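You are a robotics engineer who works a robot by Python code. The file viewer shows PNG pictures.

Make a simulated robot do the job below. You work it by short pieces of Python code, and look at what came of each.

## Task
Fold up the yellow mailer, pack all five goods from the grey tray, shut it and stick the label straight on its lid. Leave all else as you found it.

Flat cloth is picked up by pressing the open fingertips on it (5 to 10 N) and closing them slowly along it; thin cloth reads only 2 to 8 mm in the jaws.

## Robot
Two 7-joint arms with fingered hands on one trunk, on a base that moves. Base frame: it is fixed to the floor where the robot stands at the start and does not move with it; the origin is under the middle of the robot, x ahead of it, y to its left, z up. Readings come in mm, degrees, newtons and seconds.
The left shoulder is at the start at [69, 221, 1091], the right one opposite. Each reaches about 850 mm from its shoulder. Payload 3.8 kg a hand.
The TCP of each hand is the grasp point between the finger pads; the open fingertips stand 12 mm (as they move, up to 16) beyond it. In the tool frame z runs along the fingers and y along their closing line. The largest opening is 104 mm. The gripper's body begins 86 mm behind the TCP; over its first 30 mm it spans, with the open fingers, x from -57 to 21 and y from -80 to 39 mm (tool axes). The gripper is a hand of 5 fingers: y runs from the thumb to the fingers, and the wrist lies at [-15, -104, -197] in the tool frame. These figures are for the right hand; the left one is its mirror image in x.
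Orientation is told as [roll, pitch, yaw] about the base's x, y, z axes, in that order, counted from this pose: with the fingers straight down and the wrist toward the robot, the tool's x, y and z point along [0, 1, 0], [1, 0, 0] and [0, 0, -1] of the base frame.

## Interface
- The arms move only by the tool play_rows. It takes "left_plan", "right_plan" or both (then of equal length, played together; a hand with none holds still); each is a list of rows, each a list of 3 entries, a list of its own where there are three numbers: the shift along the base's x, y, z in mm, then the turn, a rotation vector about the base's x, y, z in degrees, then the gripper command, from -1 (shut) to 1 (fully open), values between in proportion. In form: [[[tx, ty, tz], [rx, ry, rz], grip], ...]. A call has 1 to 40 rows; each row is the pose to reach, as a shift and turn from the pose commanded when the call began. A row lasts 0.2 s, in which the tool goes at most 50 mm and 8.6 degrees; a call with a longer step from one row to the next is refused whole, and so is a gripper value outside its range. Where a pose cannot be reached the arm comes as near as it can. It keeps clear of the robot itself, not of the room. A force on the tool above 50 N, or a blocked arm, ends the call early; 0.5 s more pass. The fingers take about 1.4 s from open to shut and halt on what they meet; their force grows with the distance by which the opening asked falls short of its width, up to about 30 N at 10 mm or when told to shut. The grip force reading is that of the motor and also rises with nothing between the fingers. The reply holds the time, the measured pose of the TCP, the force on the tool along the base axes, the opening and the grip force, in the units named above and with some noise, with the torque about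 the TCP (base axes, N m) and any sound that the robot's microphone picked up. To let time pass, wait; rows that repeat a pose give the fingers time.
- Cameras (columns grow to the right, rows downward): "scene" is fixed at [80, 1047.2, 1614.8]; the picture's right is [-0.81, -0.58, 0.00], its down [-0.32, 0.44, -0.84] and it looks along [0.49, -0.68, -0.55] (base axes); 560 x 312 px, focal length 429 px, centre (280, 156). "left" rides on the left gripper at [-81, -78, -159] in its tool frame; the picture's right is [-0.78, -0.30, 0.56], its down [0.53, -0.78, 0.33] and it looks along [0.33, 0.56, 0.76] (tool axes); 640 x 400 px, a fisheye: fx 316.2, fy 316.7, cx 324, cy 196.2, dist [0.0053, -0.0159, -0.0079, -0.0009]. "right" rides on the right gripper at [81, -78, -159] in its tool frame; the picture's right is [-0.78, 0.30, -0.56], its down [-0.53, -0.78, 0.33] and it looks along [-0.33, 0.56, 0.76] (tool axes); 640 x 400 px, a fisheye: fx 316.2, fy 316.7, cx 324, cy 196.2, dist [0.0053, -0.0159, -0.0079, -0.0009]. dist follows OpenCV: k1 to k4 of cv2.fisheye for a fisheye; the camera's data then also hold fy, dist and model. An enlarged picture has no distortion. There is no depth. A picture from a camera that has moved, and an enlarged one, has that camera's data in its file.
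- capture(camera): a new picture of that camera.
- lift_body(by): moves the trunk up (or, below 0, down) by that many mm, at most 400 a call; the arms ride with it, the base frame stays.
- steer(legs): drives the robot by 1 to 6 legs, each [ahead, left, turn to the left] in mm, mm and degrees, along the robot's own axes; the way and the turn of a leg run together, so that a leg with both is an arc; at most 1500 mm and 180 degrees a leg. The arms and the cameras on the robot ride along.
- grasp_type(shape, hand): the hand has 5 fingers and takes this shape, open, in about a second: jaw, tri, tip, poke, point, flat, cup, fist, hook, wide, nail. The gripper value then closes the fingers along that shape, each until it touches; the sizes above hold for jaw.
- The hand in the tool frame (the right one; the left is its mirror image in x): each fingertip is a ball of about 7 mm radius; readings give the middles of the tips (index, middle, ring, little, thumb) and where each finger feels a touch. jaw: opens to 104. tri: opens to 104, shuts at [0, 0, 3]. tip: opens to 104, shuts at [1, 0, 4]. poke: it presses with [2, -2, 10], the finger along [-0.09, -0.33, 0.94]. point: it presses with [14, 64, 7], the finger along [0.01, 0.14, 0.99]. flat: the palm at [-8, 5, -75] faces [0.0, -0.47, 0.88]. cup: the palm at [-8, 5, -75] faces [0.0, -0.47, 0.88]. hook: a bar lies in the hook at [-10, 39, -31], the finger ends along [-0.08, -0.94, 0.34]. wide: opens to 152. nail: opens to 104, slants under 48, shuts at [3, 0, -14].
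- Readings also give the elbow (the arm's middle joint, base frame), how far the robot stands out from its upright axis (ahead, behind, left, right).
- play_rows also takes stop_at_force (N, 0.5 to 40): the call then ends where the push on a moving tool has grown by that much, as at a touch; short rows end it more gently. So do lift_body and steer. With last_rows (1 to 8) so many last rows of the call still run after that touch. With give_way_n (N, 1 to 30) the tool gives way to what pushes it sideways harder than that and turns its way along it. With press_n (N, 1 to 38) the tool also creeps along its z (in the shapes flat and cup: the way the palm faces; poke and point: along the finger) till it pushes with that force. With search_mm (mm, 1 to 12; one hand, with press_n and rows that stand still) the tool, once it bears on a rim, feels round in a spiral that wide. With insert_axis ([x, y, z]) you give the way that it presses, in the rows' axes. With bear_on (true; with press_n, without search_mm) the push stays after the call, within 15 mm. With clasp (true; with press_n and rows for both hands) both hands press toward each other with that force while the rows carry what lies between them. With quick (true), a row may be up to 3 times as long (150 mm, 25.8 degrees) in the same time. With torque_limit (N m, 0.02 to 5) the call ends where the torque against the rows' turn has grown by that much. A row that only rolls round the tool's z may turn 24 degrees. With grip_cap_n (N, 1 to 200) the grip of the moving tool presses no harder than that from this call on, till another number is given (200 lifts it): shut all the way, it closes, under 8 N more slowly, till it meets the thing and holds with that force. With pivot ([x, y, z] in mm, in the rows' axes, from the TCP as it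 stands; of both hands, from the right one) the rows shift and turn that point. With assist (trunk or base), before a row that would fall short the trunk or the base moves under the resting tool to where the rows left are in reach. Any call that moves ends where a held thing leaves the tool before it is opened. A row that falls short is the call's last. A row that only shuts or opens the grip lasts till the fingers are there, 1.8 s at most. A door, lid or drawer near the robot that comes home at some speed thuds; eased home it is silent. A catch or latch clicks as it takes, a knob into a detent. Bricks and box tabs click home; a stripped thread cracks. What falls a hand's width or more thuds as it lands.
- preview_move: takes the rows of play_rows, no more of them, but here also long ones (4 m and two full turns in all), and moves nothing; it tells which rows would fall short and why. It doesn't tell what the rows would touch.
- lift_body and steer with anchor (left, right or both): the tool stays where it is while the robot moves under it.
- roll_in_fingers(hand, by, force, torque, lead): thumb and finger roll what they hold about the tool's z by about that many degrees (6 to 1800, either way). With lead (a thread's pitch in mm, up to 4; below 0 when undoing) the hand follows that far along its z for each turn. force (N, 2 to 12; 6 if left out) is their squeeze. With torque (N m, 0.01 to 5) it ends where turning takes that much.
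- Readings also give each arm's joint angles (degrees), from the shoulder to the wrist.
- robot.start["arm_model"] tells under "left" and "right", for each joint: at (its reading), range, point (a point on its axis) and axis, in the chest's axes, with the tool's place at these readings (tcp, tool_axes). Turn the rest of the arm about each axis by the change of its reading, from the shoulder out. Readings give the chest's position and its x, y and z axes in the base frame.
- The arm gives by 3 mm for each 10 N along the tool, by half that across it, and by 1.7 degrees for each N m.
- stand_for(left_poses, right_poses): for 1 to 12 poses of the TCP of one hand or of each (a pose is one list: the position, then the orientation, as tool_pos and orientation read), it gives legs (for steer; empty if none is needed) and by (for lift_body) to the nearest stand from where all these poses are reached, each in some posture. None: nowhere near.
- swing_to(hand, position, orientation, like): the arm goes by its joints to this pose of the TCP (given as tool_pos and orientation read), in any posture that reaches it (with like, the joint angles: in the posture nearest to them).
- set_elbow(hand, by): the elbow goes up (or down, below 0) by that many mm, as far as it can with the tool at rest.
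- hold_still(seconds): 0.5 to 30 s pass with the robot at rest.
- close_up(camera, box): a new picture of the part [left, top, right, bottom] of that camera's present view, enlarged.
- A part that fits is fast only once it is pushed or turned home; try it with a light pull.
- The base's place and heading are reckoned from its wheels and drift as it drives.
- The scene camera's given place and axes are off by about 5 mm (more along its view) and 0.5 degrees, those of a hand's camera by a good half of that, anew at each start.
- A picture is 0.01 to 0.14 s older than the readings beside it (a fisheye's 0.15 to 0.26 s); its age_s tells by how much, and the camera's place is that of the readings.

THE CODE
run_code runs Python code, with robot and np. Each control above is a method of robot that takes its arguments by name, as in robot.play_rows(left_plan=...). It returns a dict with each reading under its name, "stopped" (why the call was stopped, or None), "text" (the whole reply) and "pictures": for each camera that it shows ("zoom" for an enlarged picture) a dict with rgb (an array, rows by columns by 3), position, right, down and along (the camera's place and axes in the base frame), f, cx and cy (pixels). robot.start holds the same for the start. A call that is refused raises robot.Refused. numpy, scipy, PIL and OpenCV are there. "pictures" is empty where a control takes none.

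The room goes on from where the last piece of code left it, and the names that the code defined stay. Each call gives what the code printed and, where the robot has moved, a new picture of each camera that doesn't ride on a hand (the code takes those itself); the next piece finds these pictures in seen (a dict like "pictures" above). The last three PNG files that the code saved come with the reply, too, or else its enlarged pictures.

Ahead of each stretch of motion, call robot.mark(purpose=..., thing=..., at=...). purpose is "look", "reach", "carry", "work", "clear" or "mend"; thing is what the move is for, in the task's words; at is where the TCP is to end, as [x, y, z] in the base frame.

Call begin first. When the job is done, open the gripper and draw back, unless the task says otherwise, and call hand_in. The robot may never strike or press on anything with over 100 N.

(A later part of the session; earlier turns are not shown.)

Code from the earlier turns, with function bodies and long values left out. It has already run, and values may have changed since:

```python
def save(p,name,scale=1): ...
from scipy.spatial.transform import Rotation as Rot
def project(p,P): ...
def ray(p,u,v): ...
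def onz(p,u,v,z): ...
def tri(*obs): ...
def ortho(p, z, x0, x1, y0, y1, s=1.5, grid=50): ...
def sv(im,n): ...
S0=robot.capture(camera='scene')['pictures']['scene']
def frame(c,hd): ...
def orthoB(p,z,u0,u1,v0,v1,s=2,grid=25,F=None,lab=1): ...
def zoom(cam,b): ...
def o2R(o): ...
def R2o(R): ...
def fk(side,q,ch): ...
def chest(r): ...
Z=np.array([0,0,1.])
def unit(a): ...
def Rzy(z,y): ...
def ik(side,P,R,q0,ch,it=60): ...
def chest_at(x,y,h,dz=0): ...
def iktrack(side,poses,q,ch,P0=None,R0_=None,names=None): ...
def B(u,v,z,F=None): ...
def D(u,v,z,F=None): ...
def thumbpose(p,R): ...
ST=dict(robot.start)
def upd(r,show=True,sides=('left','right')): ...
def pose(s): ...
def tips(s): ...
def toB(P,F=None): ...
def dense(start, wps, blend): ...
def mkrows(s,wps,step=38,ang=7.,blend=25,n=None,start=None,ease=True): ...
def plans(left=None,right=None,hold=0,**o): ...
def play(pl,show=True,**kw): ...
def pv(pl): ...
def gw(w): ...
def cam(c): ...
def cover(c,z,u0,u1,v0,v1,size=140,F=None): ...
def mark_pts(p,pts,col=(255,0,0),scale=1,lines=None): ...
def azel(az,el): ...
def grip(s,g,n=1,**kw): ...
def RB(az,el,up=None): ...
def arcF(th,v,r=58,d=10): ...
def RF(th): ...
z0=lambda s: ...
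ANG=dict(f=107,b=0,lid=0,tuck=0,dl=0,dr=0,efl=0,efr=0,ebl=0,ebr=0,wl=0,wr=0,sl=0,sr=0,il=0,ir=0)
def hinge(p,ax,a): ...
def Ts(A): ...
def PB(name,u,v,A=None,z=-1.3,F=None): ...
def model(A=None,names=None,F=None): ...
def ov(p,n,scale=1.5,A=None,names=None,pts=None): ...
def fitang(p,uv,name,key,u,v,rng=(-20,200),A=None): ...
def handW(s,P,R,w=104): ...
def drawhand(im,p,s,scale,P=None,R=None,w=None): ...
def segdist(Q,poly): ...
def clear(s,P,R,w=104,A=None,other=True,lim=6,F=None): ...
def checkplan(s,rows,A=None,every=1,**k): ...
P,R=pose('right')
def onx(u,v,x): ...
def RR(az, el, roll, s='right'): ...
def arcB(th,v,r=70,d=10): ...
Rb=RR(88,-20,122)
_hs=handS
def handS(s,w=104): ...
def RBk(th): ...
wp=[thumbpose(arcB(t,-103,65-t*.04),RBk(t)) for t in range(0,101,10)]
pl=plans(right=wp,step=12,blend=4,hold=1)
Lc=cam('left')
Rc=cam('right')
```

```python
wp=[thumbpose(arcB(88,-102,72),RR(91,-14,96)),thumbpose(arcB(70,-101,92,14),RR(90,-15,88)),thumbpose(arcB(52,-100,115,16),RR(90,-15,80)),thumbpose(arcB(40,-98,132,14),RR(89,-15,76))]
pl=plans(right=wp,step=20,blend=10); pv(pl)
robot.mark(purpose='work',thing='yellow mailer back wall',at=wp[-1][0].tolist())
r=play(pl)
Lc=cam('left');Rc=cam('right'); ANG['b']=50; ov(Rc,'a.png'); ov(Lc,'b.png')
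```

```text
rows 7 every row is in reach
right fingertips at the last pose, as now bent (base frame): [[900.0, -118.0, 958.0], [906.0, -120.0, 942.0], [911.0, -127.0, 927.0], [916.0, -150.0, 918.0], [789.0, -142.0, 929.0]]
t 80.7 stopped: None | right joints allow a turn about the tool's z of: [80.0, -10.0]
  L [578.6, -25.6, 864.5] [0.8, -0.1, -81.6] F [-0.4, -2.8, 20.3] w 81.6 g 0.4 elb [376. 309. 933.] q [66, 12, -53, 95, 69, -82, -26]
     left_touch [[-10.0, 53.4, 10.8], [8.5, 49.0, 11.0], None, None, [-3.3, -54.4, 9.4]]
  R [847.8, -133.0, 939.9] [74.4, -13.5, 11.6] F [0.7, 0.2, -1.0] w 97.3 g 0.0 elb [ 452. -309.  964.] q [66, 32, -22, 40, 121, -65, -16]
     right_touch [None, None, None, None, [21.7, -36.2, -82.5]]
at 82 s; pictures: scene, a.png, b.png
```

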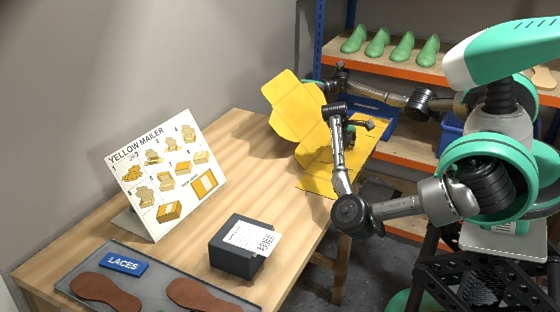

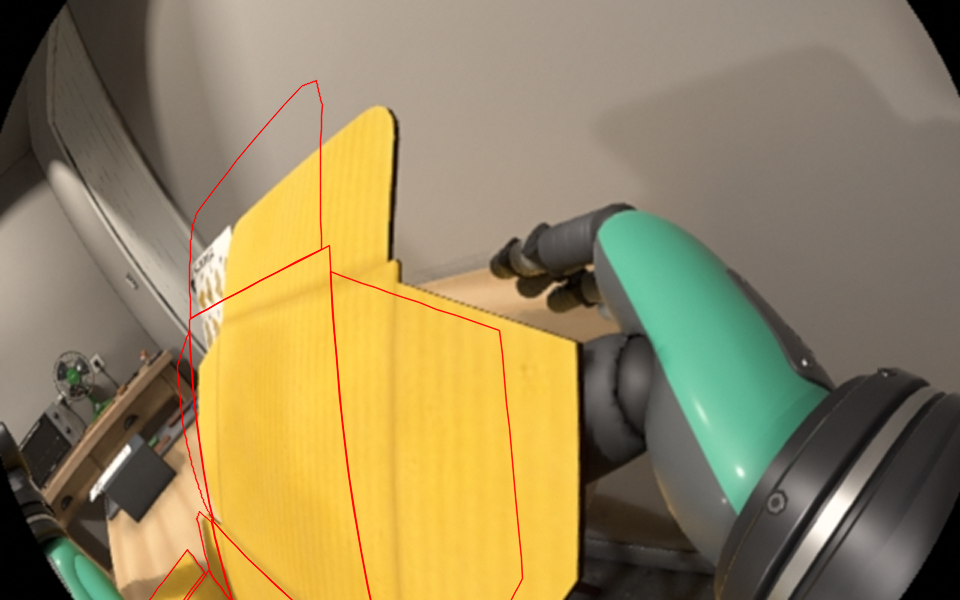

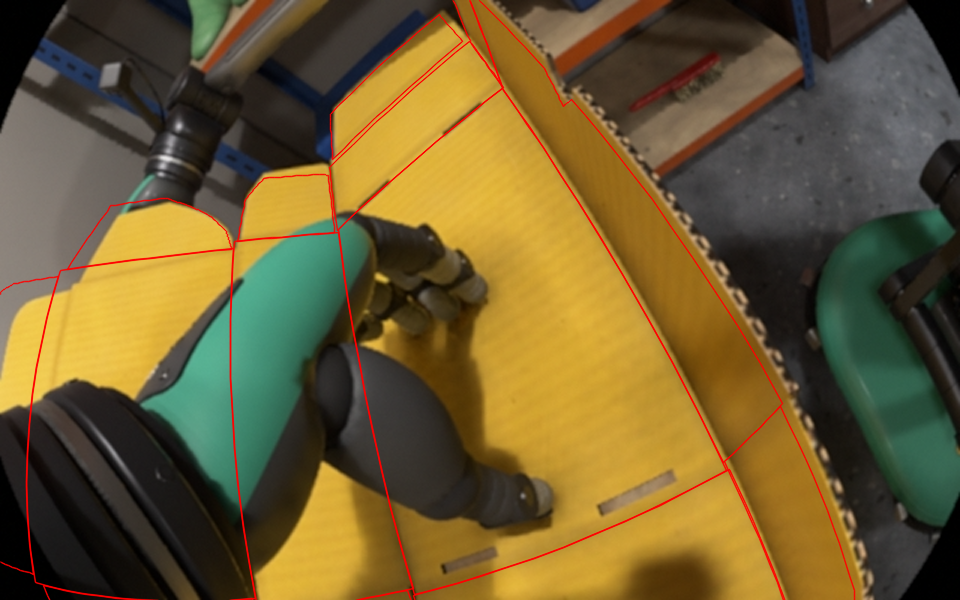

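```python
BF=frame(B(-1.5,0,0),8.5)
P,R=pose('left'); Rl=Rzy(-Z,-BF[2])
wp=[(P+[0,0,14],Rl,gw(80)),(B(-30,140,34),Rl,gw(62)),(B(-40,228,30),Rl,gw(58)),(B(-40,232,13),Rl,gw(58))]
pl=plans(left=wp,step=32,blend=15); checkplan('left',pl['left_plan']); pv(pl)
robot.mark(purpose='reach',thing='yellow mailer left flap',at=wp[-1][0].tolist())
r=play(pl); print(toB(tips('left')))
Lc=cam('left'); ov(Lc,'a.png')
```

```text
row 7 ['wl:m0 1', 'il:th0 3', 'TABLE:m0 4']
rows 8 every row is in reach
left fingertips at the last pose, as now bent (base frame): [[522.0, 104.0, 851.0], [538.0, 106.0, 852.0], [555.0, 107.0, 855.0], [570.0, 110.0, 869.0], [514.0, 201.0, 852.0]]
t 86.1 stopped: None | left joints allow a turn about the tool's z of: [160.0, -100.0]
  L [519.2, 150.7, 865.4] [-0.2, 0.0, -81.0] F [0.3, -1.6, 21.5] w 58.6 g 0.1 elb [279. 438. 928.] q [51, 41, -36, 116, 84, -86, -34]
     left_touch [[-9.8, 38.1, 12.0], [8.9, 35.9, 12.4], None, None, [-3.3, -40.6, 11.1]]
  R [848.2, -134.7, 938.1] [74.3, -13.4, 11.5] F [1.0, 0.1, 0.1] w 95.5 g 0.0 elb [ 452. -309.  964.] q [66, 32, -22, 40, 121, -65, -16]
[[-45.7 195.4   8.3]
 [-29.3 195.6   8.4]
 [-13.8 195.6  12. ]
 [  3.  193.2  23.7]
 [-40.7 269.1   8.6]]
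at 87 s; pictures: scene, a.png
```

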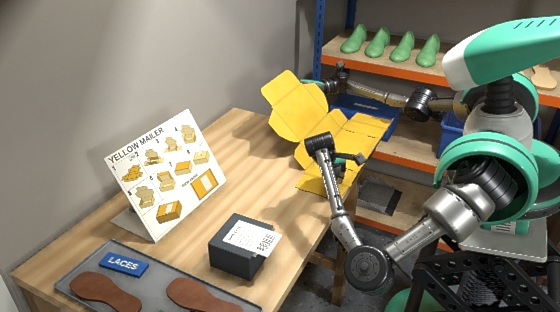

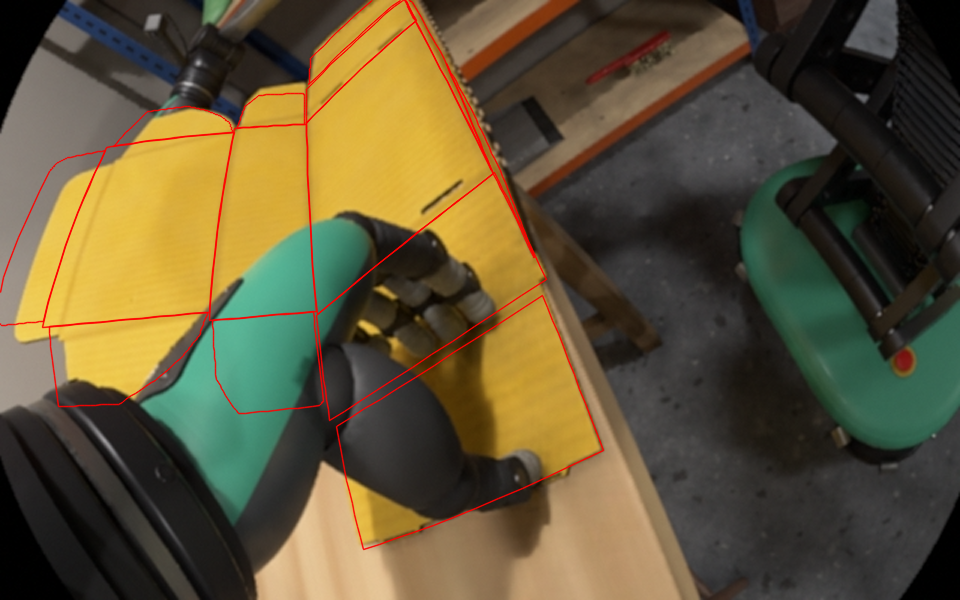

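```python
def lidpt(th,a,dl,v,d=10):
    A=dict(ANG,b=th,lid=dl)
    return (PB('lid',149.5+a,v,A,z=-d) if a>0 else PB('b',149.5+a,v,A,z=-d)),A
seq=[(50,56,0,62),(60,57,5,52),(75,57,12,40),(90,55,16,28),(105,48,15,18),(120,37,12,10),(135,22,8,8),(148,6,2,10),(157,-6,0,14),(164,-8,0,16)]
wp=[]
for th,a,dl,ro in seq:
    p,A=lidpt(th,a,dl,-97); Rt=RR(90,-15-8*np.clip((th-90)/60,0,1),ro); wp.append(thumbpose(p,Rt))
    print(th,toB(p),clear('right',*wp[-1],A=A))
pl=plans(right=wp[:6],step=14,blend=6); pv(pl)
```

```text
50 [165.4 -97.   93.5] ['lid:th1 -2', 'dr:th3 -7']
60 [144.  -97.  111.6] ['lid:th1 -1', 'dr:th1 -2']
75 [105.6 -97.  127.6] ['lid:th0 1', 'dr:th1 1']
90 [ 67.7 -97.  129. ] ['lid:th0 1', 'dr:th1 2']
105 [ 38.6 -97.  117.1] ['lid:th0 1', 'dr:th1 3']
120 [ 18.7 -97.   97. ] ['lid:th0 1', 'dr:th1 4']
135 [  9.1 -97.   71.9] ['lid:th0 1', 'dr:th1 5']
148 [ 10.1 -97.   49. ] ['b:th0 2', 'lid:th0 1', 'dr:th1 6']
157 [ 14.4 -97.   33.7] ['b:th0 1', 'lid:th0 2']
164 [ 12.5 -97.   25.5] ['b:th0 1', 'lid:th0 4']
rows 20 every row is in reach
right fingertips at the last pose, as now bent (base frame): [[634.0, -124.0, 1062.0], [650.0, -122.0, 1060.0], [668.0, -123.0, 1058.0], [685.0, -141.0, 1060.0], [625.0, -166.0, 952.0]]
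at 89 s; pictures: scene
```

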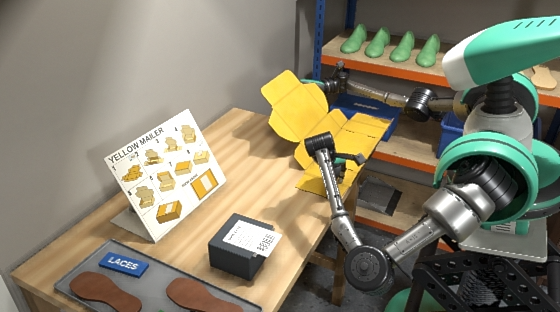

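```python
robot.mark(purpose='work',thing='yellow mailer back wall',at=wp[-1][0].tolist())
r=play({'left_plan':[z0('left')]*2},press_n=26,bear_on=True,show=False)
r=play(plans(right=wp[:6],step=14,blend=6)); print(toB(tips('right'))[4],toB(tips('left'))[[0,4]])
Lc=cam('left');Rc=cam('right'); ANG.update(b=120,lid=12); ov(Rc,'a.png'); ov(Lc,'b.png')
```

```text
t 94.5 stopped: None | right joints allow a turn about the tool's z of: [240.0, -50.0]
  L [519.4, 150.2, 865.6] [0.2, -0.4, -81.3] F [1.5, -3.4, 26.3] w 57.5 g 0.0 elb [279. 440. 929.] q [51, 41, -36, 116, 84, -86, -35]
     left_touch [None, [7.8, 35.4, 11.7], None, None, [-4.0, -41.8, 11.6]]
  R [634.3, -147.6, 1007.4] [26.9, -69.0, 69.8] F [1.0, 0.8, 1.9] w 91.4 g 0.2 elb [ 347. -353.  882.] q [33, 36, 5, 85, 140, -85, -61]
     right_touch [None, None, None, None, [3.8, -60.3, 5.7]]
[ 19.9 -94.5 104.1] [[-45.8 195.6   8.3]
 [-40.3 268.6   8.7]]
at 96 s; pictures: scene, a.png, b.png
```

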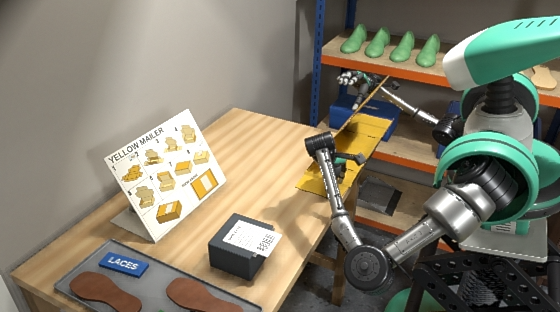

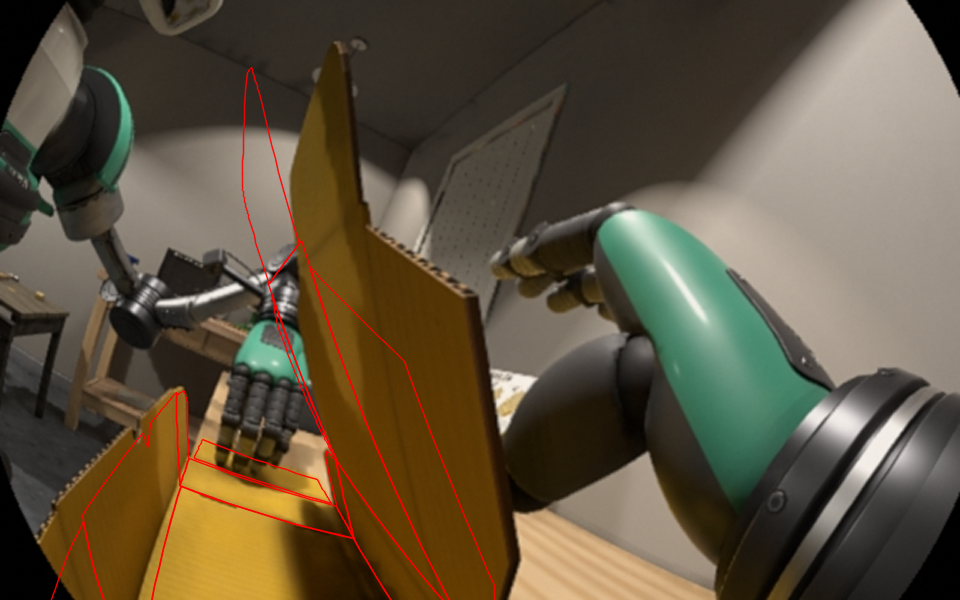

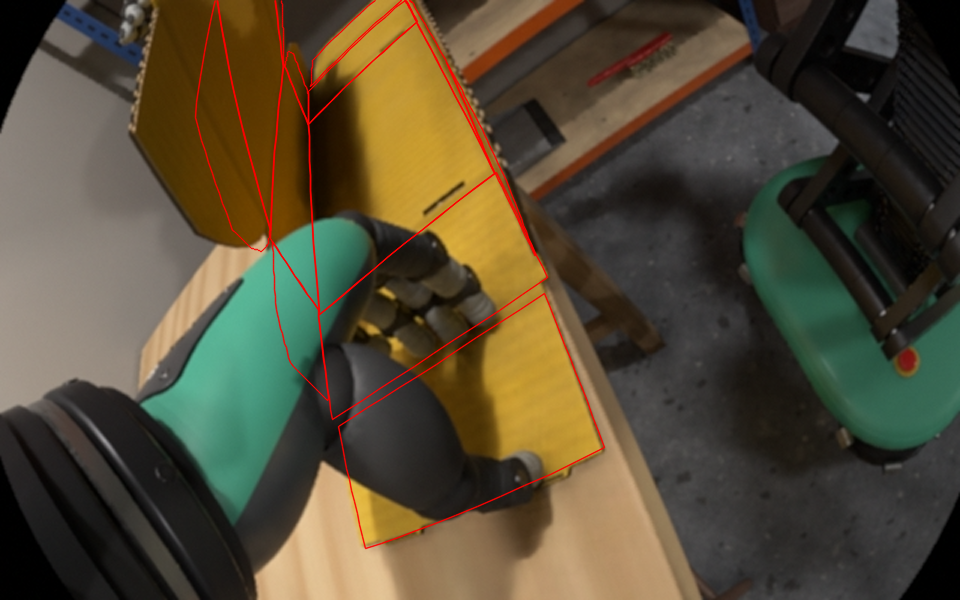

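```python
seq=[(133,28,2,9),(144,17,1,10),(154,6,0,13),(162,-2,0,16)]
wp=[]
for th,a,dl,ro in seq:
    p,A=lidpt(th,a,dl,-96); Rt=RR(90,-15-8*np.clip((th-90)/60,0,1),ro); wp.append(thumbpose(p,Rt))
r=play(plans(right=wp,step=12,blend=6,hold=2)); print(toB(tips('right'))[4],toB(tips('left'))[[0,4]])
Lc=cam('left');Rc=cam('right'); ANG.update(b=158,lid=0); ov(Rc,'a.png'); ov(Lc,'b.png')
```

```text
t 100.5 stopped: None | right joints allow a turn about the tool's z of: [240.0, -60.0]
  L [519.2, 150.5, 865.4] [0.3, -0.2, -81.2] F [3.8, -3.1, 26.5] w 58.0 g 0.1 elb [276. 439. 928.] q [51, 41, -36, 116, 84, -86, -35]
     left_mean force [2.32, -2.68, 25.7]
     left_touch [None, [8.0, 35.4, 12.2], None, None, [-2.9, -41.0, 11.5]]
  R [627.9, -145.5, 940.7] [32.4, -62.2, 63.1] F [5.1, -1.7, 14.4] w 86.8 g 0.0 elb [ 321. -360.  875.] q [27, 36, 4, 84, 136, -85, -63]
     right_mean force [4.08, -1.86, 14.77]
     right_touch [None, None, None, None, [8.1, -45.6, 5.0]]
[  8.8 -88.6  52.9] [[-45.9 195.9   8. ]
 [-40.5 269.    8.7]]
at 102 s; pictures: scene, a.png, b.png
```

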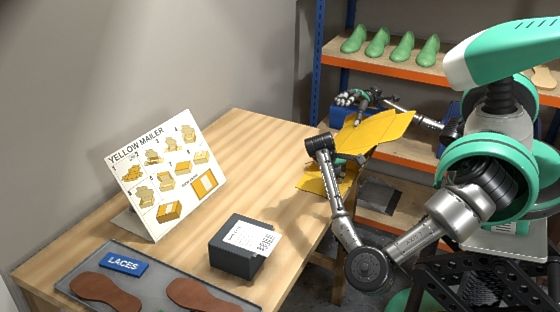

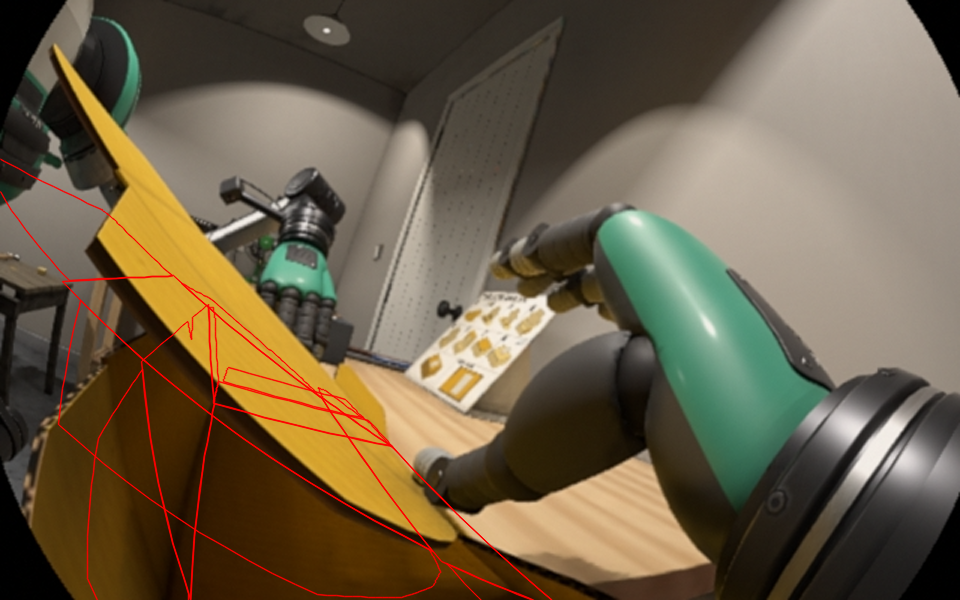

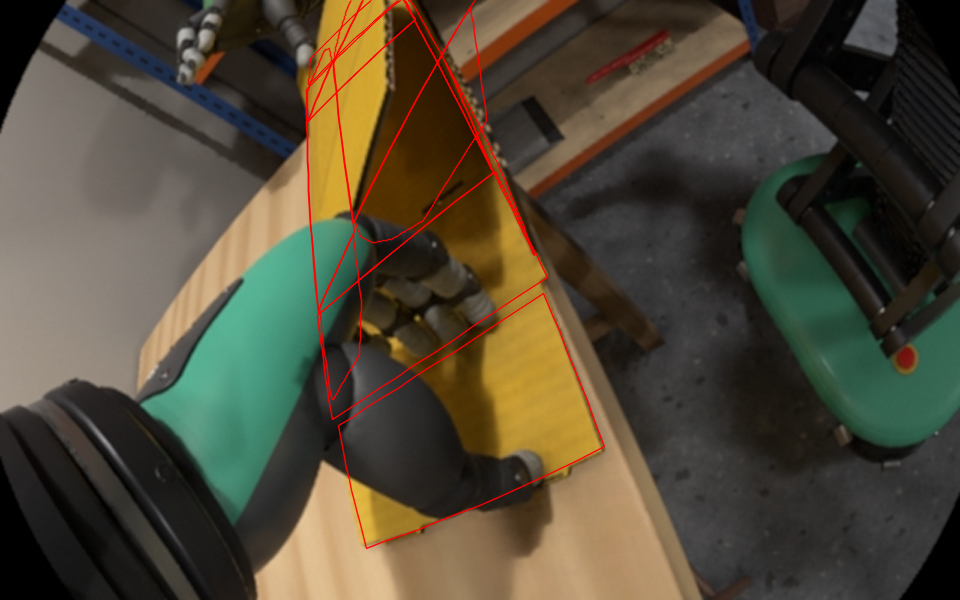

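```python
Lp,Rp_=Lc,Rc
P,R=pose('right')
wp=[thumbpose(arcB(140,-96,80),RR(90,-22,16)),thumbpose(arcB(120,-97,78),RR(90,-21,28)),thumbpose(arcB(98,-99,74),RR(90,-20,48)),thumbpose(arcB(78,-108,66,12),RR(90,-20,68)),thumbpose(arcB(66,-135,54,14),RR(92,-22,78)),thumbpose(arcB(64,-165,45,14),RR(94,-24,80))]
pl=plans(right=wp,step=20,blend=10); pv(pl)
robot.mark(purpose='reach',thing='yellow mailer back right ear',at=wp[-1][0].tolist())
r=play(pl)
Lc=cam('left');Rc=cam('right'); ANG.update(b=78,lid=0); ov(Rc,'a.png'); ov(Lc,'b.png'); ov(Rp_,'c.png',A=dict(ANG,b=147))
```

```text
rows 14 every row is in reach
right fingertips at the last pose, as now bent (base frame): [[832.0, -182.0, 906.0], [837.0, -187.0, 891.0], [842.0, -196.0, 877.0], [848.0, -220.0, 871.0], [732.0, -210.0, 889.0]]
t 107.7 stopped: None | right joints allow a turn about the tool's z of: [110.0, -30.0]
  L [519.3, 151.1, 865.5] [0.0, -0.2, -81.4] F [1.6, -0.6, 26.7] w 59.6 g 0.0 elb [278. 441. 925.] q [51, 41, -36, 116, 84, -87, -35]
     left_touch [[-10.5, 39.5, 11.3], [9.2, 34.8, 12.3], None, None, [-4.2, -40.6, 12.5]]
  R [779.5, -203.8, 892.7] [65.7, -9.0, 16.2] F [0.3, -0.4, 0.3] w 96.9 g 0.0 elb [ 396. -374.  945.] q [52, 45, -20, 56, 121, -69, -14]
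at 109 s; pictures: scene, a.png, b.png, c.png
```

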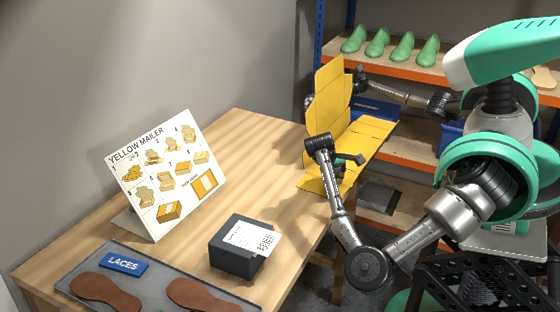

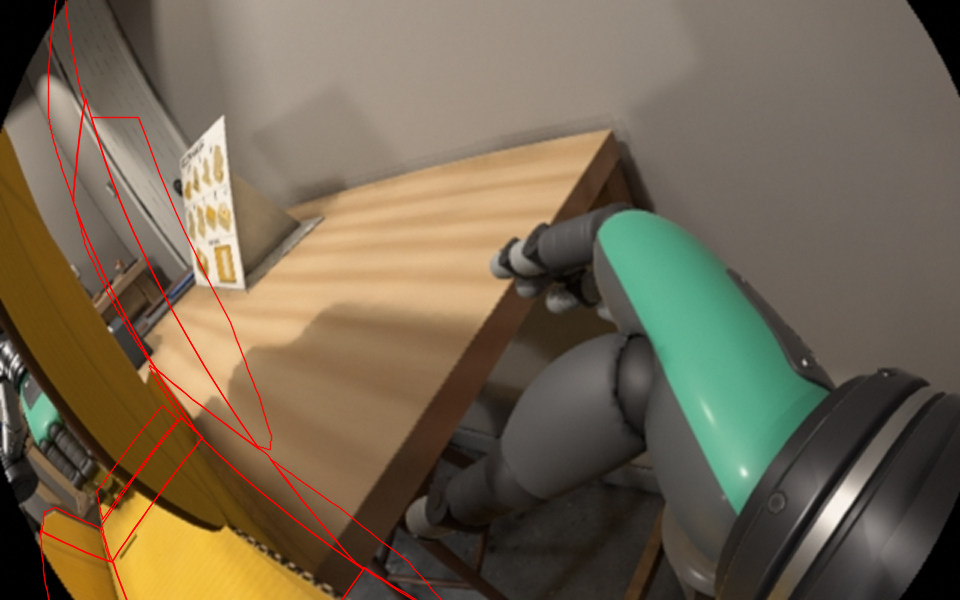

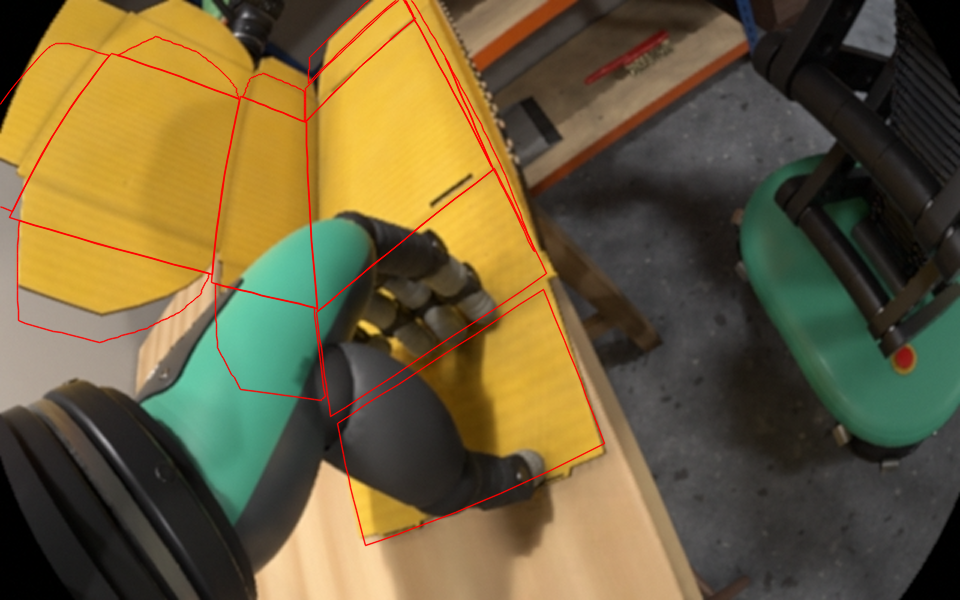

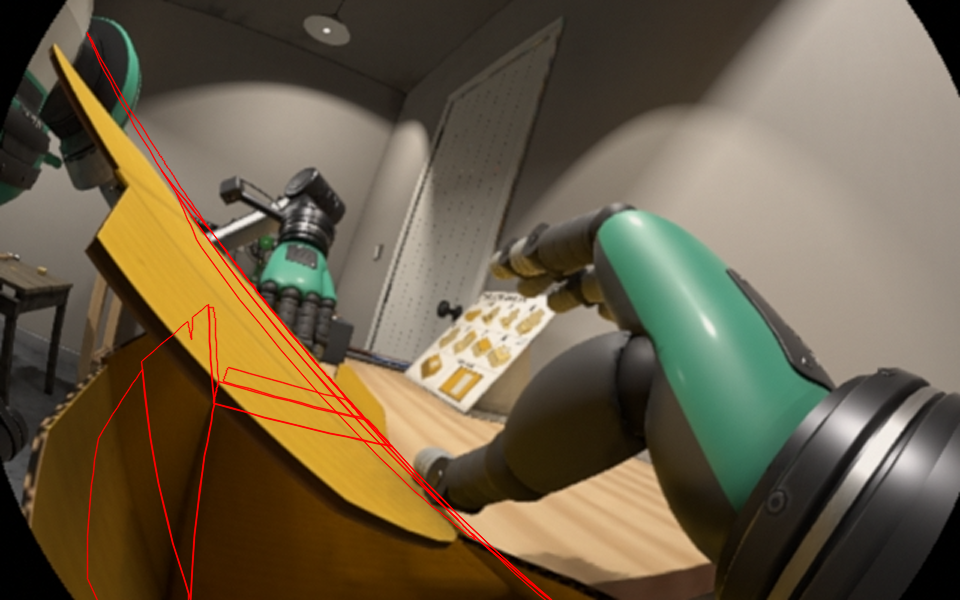

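```python
from scipy.optimize import least_squares
def fit(obs,keys,frame_free=True,apply=True):
    global BF
    hd0=np.degrees(np.arctan2(BF[1][1],BF[1][0])); x0=np.r_[BF[0][:2],hd0,[ANG[k] for k in keys]]
    def res(x):
        F=frame(x[:2],x[2]) if frame_free else BF; A=dict(ANG); A.update(zip(keys,x[3:])); e=[]
        for o in obs:
            p,n,u,v,px,py=o[:6]; zz=o[6] if len(o)>6 else -.5
            X=PB(n,u,v,A,z=zz,F=F); e+=list((project(p,X)[0]-[px,py])*np.linalg.norm(X-p['position'])/p['f'])
        return np.r_[e,(x-x0)*.01]
    s=least_squares(res,x0,loss='soft_l1',f_scale=2); x=s.x
    print('frame',np.round(x[:3],1),dict(zip(keys,np.round(x[3:],1))),'res mm',np.round(np.linalg.norm(s.fun[:2*len(obs)].reshape(-1,2),axis=1),1))
    if apply:
        if frame_free: BF=frame(x[:2],x[2])
        ANG.update(zip(keys,map(float,x[3:])))
def O(p,sc,*L): return [(p,l[0],l[1],l[2],l[3]/sc,l[4]/sc)+tuple(l[5:]) for l in L]
obs=O(Lc,1.5,('base',-24,114.3,432,205),('base',-54,114.3,471,176),('il',-68.5,274.5,605,452),('il',68.5,274.5,366,540),('lid',149.5,-110,250,85),('lid',149.5,110,218,258),('dl',212,174,105,314),('dl',263,174,22,289))+O(Rc,1.5,('lid',149.5,-110,222,527),('base',-39,114.3,128,546))
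fit(obs,['b','lid'])
ov(Rc,'a.png'); ov(Lc,'b.png')
save(zoom('scene',[285,45,405,205]),'c.png',2)
```

```text
frame [580.4 -75.8   5.9] {'b': np.float64(79.7), 'lid': np.float64(4.5)} res mm [ 1.5  1.3  2.2  1.8  5.2  1.6  2.1  0.7 13.5  3.7]
at 111 s; pictures: a.png, b.png, c.png
```

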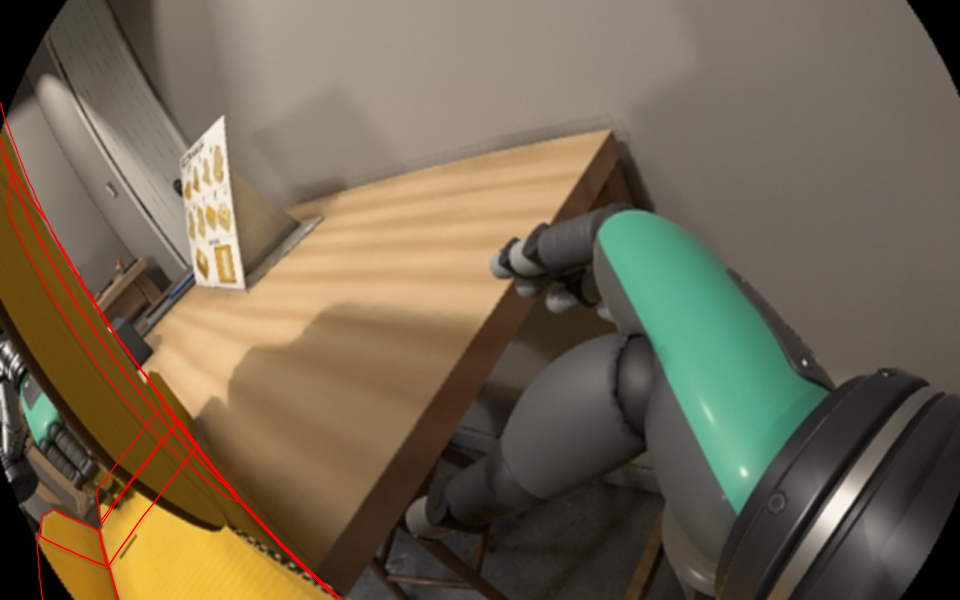

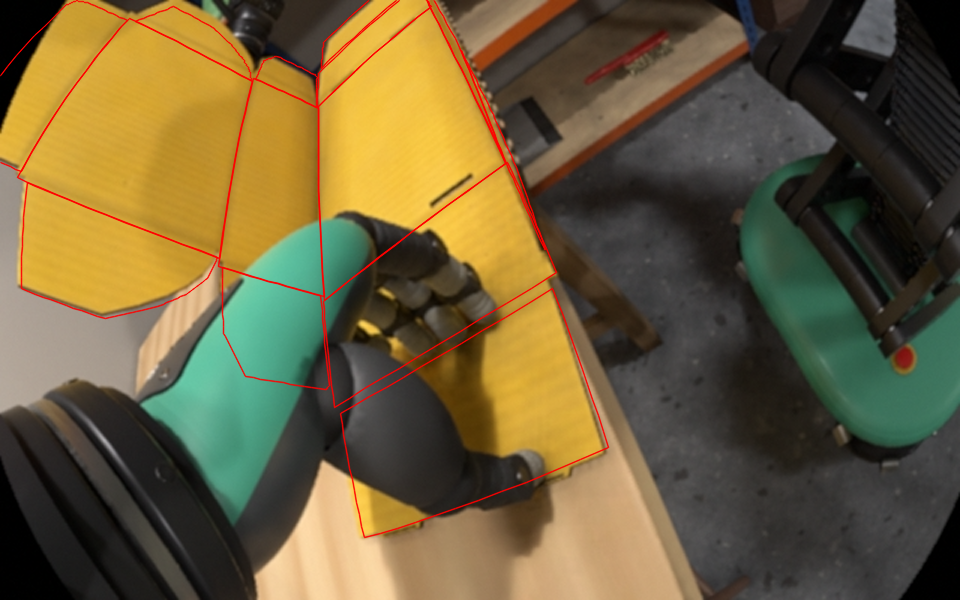

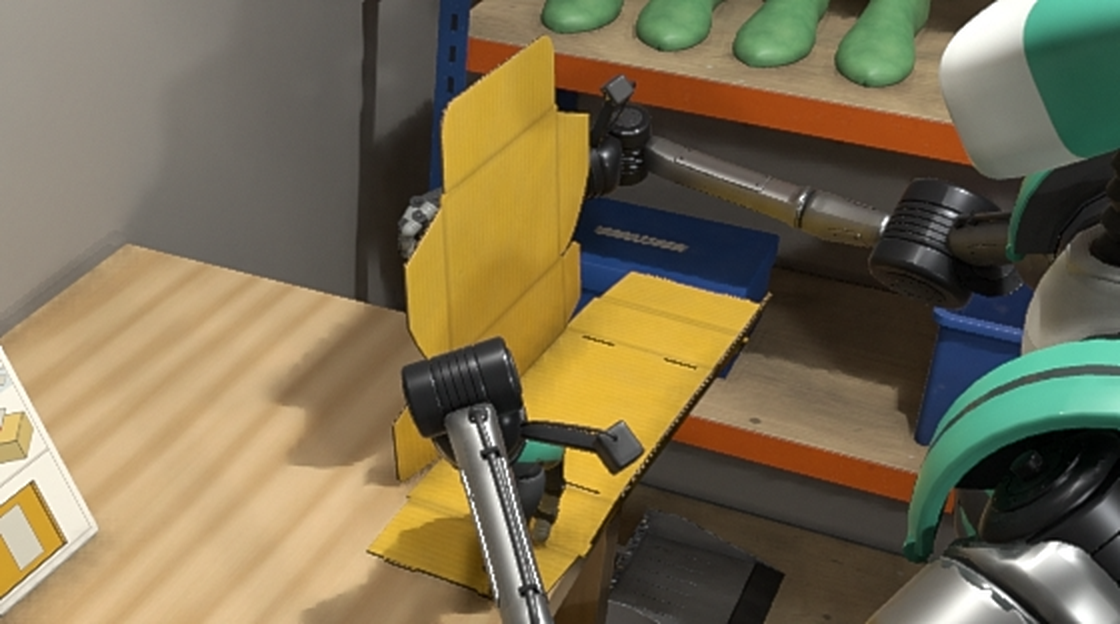

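```python
def cmdpose(s):
    P,R=pose(s); F=np.array(ST.get(s+'_wrist_force')); 
    if np.linalg.norm(F)<3: return P,R
    z=R[:,2]; Fa=z*(F@z); return P-.3*Fa-.15*(F-Fa),R
ANG.update(ebl=-18)
P,R=pose('left'); Rl=Rzy(-Z,-BF[2])
wp=[(P+[0,0,10],R,gw(60)),(B(-10,140,32),Rl,gw(78)),(B(9,56,28),Rl,gw(84)),(B(9,53,15),Rl,gw(84))]
rows=mkrows('left',wp,step=32,blend=15,start=cmdpose('left'))
def earpt(name,e,h,b,wall=None,d=10):
    A=dict(ANG); A[name]=e; w=name[1]; 
    if wall is not None: A[w]=wall
    sg=1 if name[2]=='l' else -1; su=1 if w=='b' else -1
    return PB(name,su*(74.5+h),sg*(117+b),A,z=-d),A
for opt in ([(0,90,-24,80),(30,90,-24,82),(60,88,-24,84),(90,84,-25,86),(115,80,-26,88),(140,76,-27,90)],
            [(0,90,-24,80),(30,90,-22,80),(60,88,-20,80),(90,84,-20,80),(115,82,-20,80),(140,80,-20,80)]):
    print()
    for e,az,el,ro in opt:
        p,A=earpt('ebr',e,36,54,wall=80+12*np.cos(np.radians(e)))
        print(e,toB(p),clear('right',*thumbpose(p,RR(az,el,ro)),A=A,other=(B(9,53,11),Rl,84),lim=10))
robot.mark(purpose='reach',thing='yellow mailer floor',at=wp[-1][0].tolist())
r=play({'left_plan':rows}); print(toB(tips('left')))
```

```text
0 [  81.9 -171.    35. ] ['ebr:th0 1']
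30 [  54.8 -168.1   34.6] ['ebr:th0 1']
60 [  34.7 -151.5   37.6] ['ebr:th0 0']
90 [  27.6 -125.7   43.5] ['ebr:th0 -0']
115 [  33.1 -102.1   47.1] ['ebr:th0 -1']
140 [ 47.3 -81.2  46.3] ['dr:p10 1', 'ebr:th0 -1']

0 [  81.9 -171.    35. ] ['ebr:th0 1']
30 [  54.8 -168.1   34.6] ['ebr:th0 0']
60 [  34.7 -151.5   37.6] ['ebr:th0 -0']
90 [  27.6 -125.7   43.5] ['ebr:th0 -1']
115 [  33.1 -102.1   47.1] ['dr:i3 6', 'ebr:th0 -1']
140 [ 47.3 -81.2  46.3] ['dr:p10 -4', 'ebr:th0 -1']
t 113.8 stopped: None | left joints allow a turn about the tool's z of: [100.0, -100.0]
  L [585.9, -22.0, 864.6] [-0.4, -0.2, -84.0] F [-0.5, 1.7, 5.3] w 83.3 g 0.0 elb [383. 306. 936.] q [66, 11, -52, 92, 71, -84, -29]
     left_touch [None, [11.4, 47.4, 11.7], None, None, None]
  R [780.6, -202.1, 892.3] [65.6, -8.9, 16.3] F [0.1, 0.3, -1.6] w 96.9 g 0.1 elb [ 396. -374.  945.] q [52, 45, -20, 56, 121, -69, -14]
[[  5.2   4.2   7.1]
 [ 22.2   5.3   8.2]
 [ 38.5   2.5  11.6]
 [ 54.6   2.8  26.9]
 [ 11.3 103.5   8.2]]
at 114 s; pictures: scene
```

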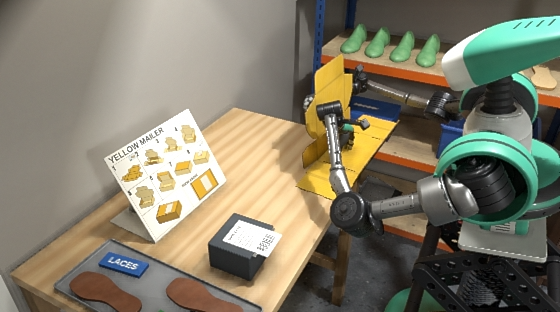

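```python
r=play({'left_plan':[z0('left')]*4},press_n=18,bear_on=True,show=False)
opt=[(-6,91,-24,80),(15,90,-24,81),(35,90,-24,82),(60,88,-24,84),(85,85,-25,86),(105,82,-26,88),(125,78,-27,89),(143,75,-28,90)]
wp=[]
for e,az,el,ro in opt:
    p,A=earpt('ebr',e,33,54,wall=80+(11*np.cos(np.radians(e)) if e>0 else 0),d=9); wp.append(thumbpose(p,RR(az,el,ro)))
pl=plans(right=wp,step=14,blend=6,hold=2)
robot.mark(purpose='work',thing='yellow mailer back right ear',at=wp[-1][0].tolist())
r=play(pl); print(toB(tips('right'))[4])
Lc=cam('left');Rc=cam('right'); ANG.update(ebr=138,b=72); ov(Rc,'a.png'); ov(Lc,'b.png')
```

```text
t 121.6 stopped: None | right joints allow a turn about the tool's z of: [0.0, 0.0]
  L [584.5, -22.5, 863.0] [-0.1, -0.5, -83.9] F [0.5, 2.9, 17.4] w 83.1 g 0.2 elb [379. 308. 937.] q [66, 11, -52, 92, 71, -83, -29]
     left_mean force [0.5, 2.5, 18.16]
     left_touch [None, [8.6, 49.3, 10.8], None, None, [-2.7, -56.1, 9.7]]
  R [694.5, -160.2, 898.2] [62.0, 0.2, -9.1] F [-0.7, -0.8, 1.0] w 93.9 g 0.1 elb [ 288. -480. 1052.] q [20, 84, -24, 113, 105, -12, 43]
     right_mean force [-0.47, -0.32, -0.04]
     right_touch [None, None, None, None, [0.3, -49.8, 6.5]]
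[ 50.7 -78.6  44.6]
at 123 s; pictures: scene, a.png, b.png
```

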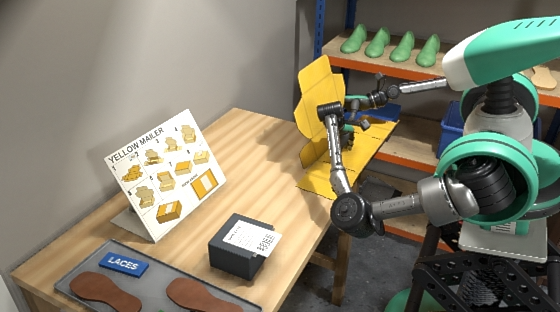

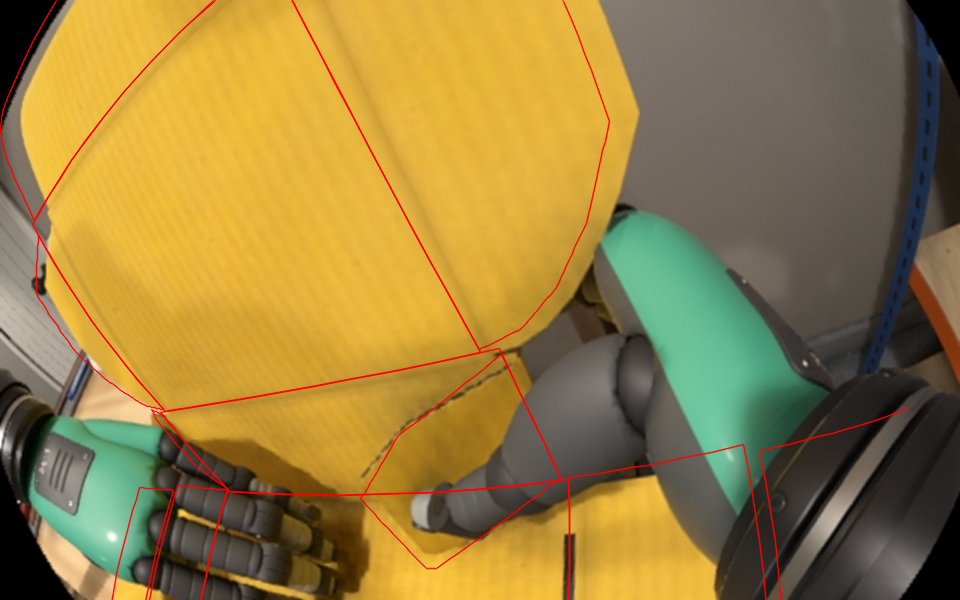

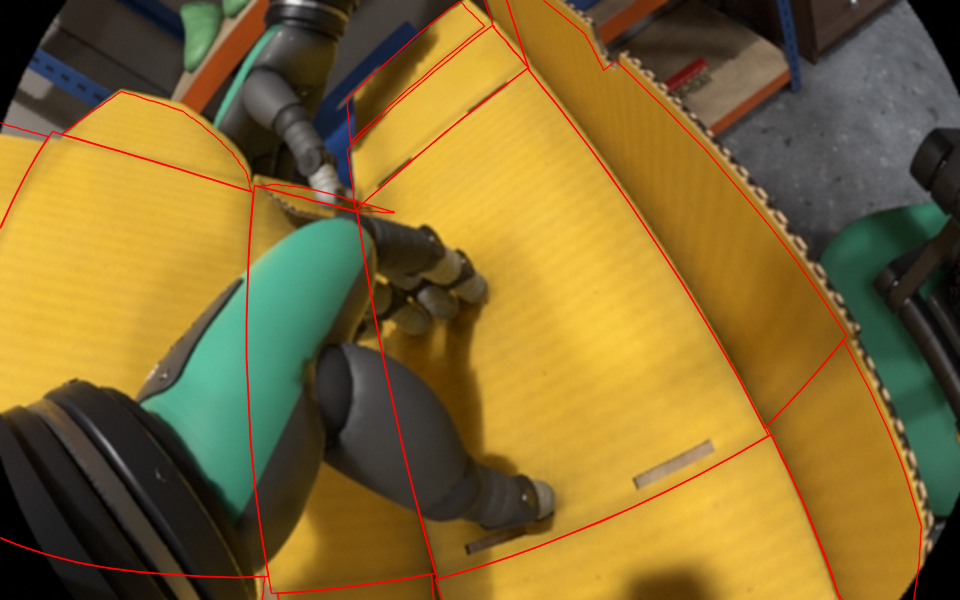

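```python
ANG.update(ebr=80,b=80)
Rr=RB(52,-22)
wp=[thumbpose(B(33,-100,44),RR(79,-27,89)),thumbpose(B(20,-135,42),RR(82,-26,86)),thumbpose(B(12,-195,58),RR(80,-25,78)),thumbpose(B(-45,-205,88),RR(68,-24,42)),thumbpose(B(-120,-160,84),RR(56,-22,8)),thumbpose(arcF(66,-92,57),Rr)]
pl=plans(right=wp,step=32,blend=20); pv(pl); checkplan('right',pl['right_plan'],lim=10)
```

```text
rows 16 every row is in reach
right fingertips at the last pose, as now bent (base frame): [[502.0, -138.0, 1009.0], [517.0, -146.0, 1009.0], [530.0, -158.0, 1010.0], [532.0, -182.0, 1016.0], [483.0, -178.0, 903.0]]
 row 0 ['ebr:th2 -8']
 row 1 ['ebr:th0 -9']
 row 13 ['efr:th0 9']
 row 14 ['f:th0 6', 'efr:th1 9']
 row 15 ['f:th0 6']
at 125 s; pictures: scene
```

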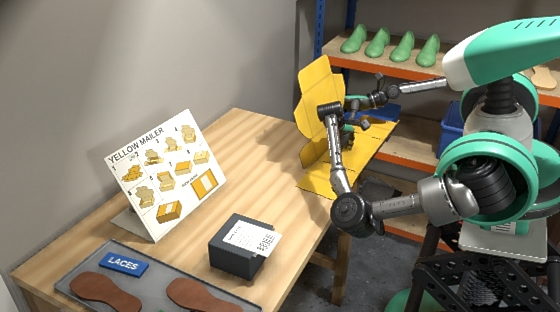

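```python
robot.mark(purpose='reach',thing='yellow mailer front wall',at=wp[-1][0].tolist())
r=play(pl)
Lc=cam('left');Rc=cam('right'); ov(Rc,'a.png'); ov(Lc,'b.png')
```

```text
t 130.0 stopped: None | right joints allow a turn about the tool's z of: [20.0, -150.0]
  L [584.5, -22.9, 862.7] [-0.2, -0.5, -84.0] F [0.4, 1.1, 18.8] w 81.8 g 0.4 elb [383. 305. 938.] q [66, 11, -52, 92, 71, -83, -30]
     left_touch [[-8.8, 52.0, 10.4], [8.7, 50.3, 11.6], None, None, [-3.1, -55.8, 10.2]]
  R [494.7, -160.8, 956.1] [-0.2, -68.1, 58.2] F [0.6, -0.6, -0.7] w 101.7 g 0.0 elb [  78. -304.  853.] q [-24, 12, 38, 136, 129, -62, -76]
at 130 s; pictures: scene, a.png, b.png
```

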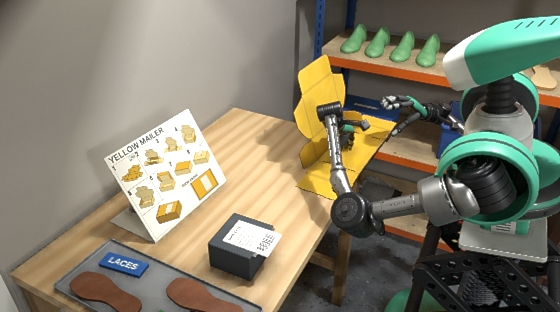

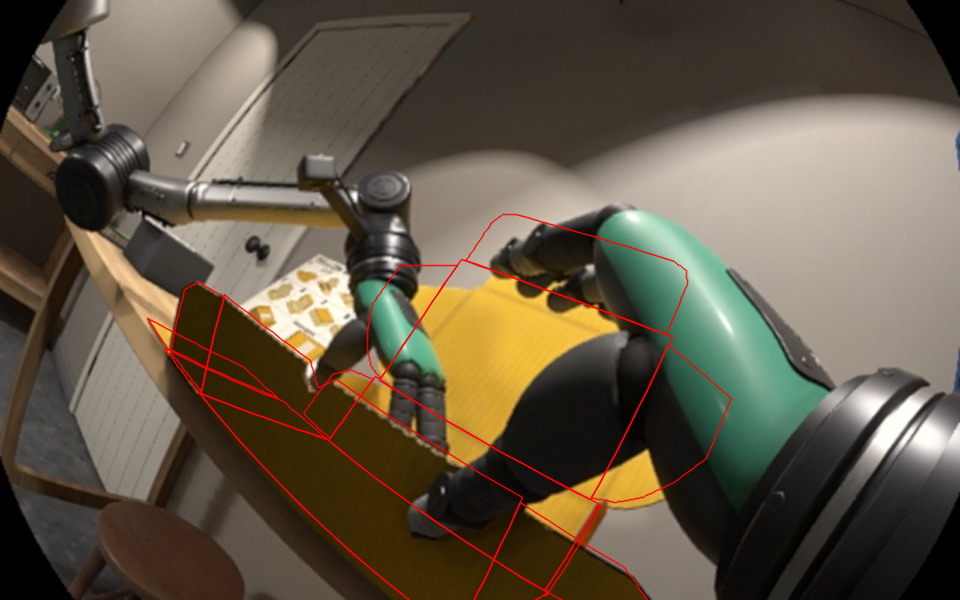

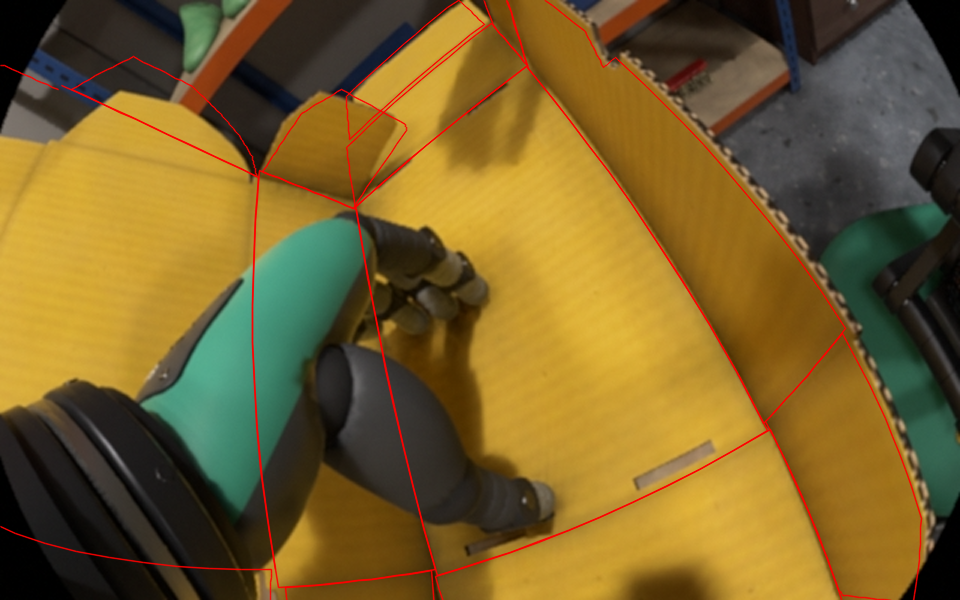

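```python
obs=O(Lc,1.5,('base',-24,114.3,636,484),('base',-54,114.3,712,446),('base',54,114.3,467,550),('base',-74.5,-118,526,66),('lid',149.5,-110,252,180),('dr',263,-174,120,91),('lid',294,-110,50,143),('ebr',130,-186,324,93),('ebr',78,-186,395,123),('f',-149,11,617,58))
fit(obs,['b','lid','ebr','f'])
wp=[thumbpose(arcF(t,-90,56),Rr) for t in (78,92,106,120,131,141,151)]
robot.mark(purpose='work',thing='yellow mailer front wall',at=wp[-1][0].tolist())
r=play(plans(right=wp,step=14,blend=8,hold=2)); print(toB(tips('right'))[4])
Lc=cam('left'); ov(Lc,'a.png',A=dict(ANG,f=146))
```

```text
frame [580.5 -76.3   6. ] {'b': np.float64(73.5), 'lid': np.float64(-1.4), 'ebr': np.float64(79.3), 'f': np.float64(70.7)} res mm [0.8 1.4 0.8 0.6 4.2 4.1 2.1 0.5 2.  0.6]
t 132.5 stopped: None | right joints allow a turn about the tool's z of: [50.0, -150.0]
  L [584.5, -22.6, 862.7] [0.2, -0.4, -83.5] F [4.5, -0.3, 16.4] w 82.1 g 0.0 elb [382. 307. 933.] q [66, 11, -52, 92, 71, -83, -29]
     left_mean force [3.86, 0.96, 17.17]
     left_touch [[-10.5, 52.2, 11.7], [8.8, 50.1, 11.0], None, None, [-2.7, -56.1, 10.2]]
  R [565.3, -154.2, 949.8] [1.1, -67.3, 56.8] F [-11.0, -2.9, 11.0] w 97.5 g 0.0 elb [ 147. -331.  837.] q [-11, 22, 29, 126, 125, -56, -74]
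     right_mean force [-10.59, -3.67, 9.94]
     right_touch [None, None, None, None, [-3.5, -61.8, 7.4]]
[-36.9 -90.   44.1]
at 133 s; pictures: scene, a.png
```

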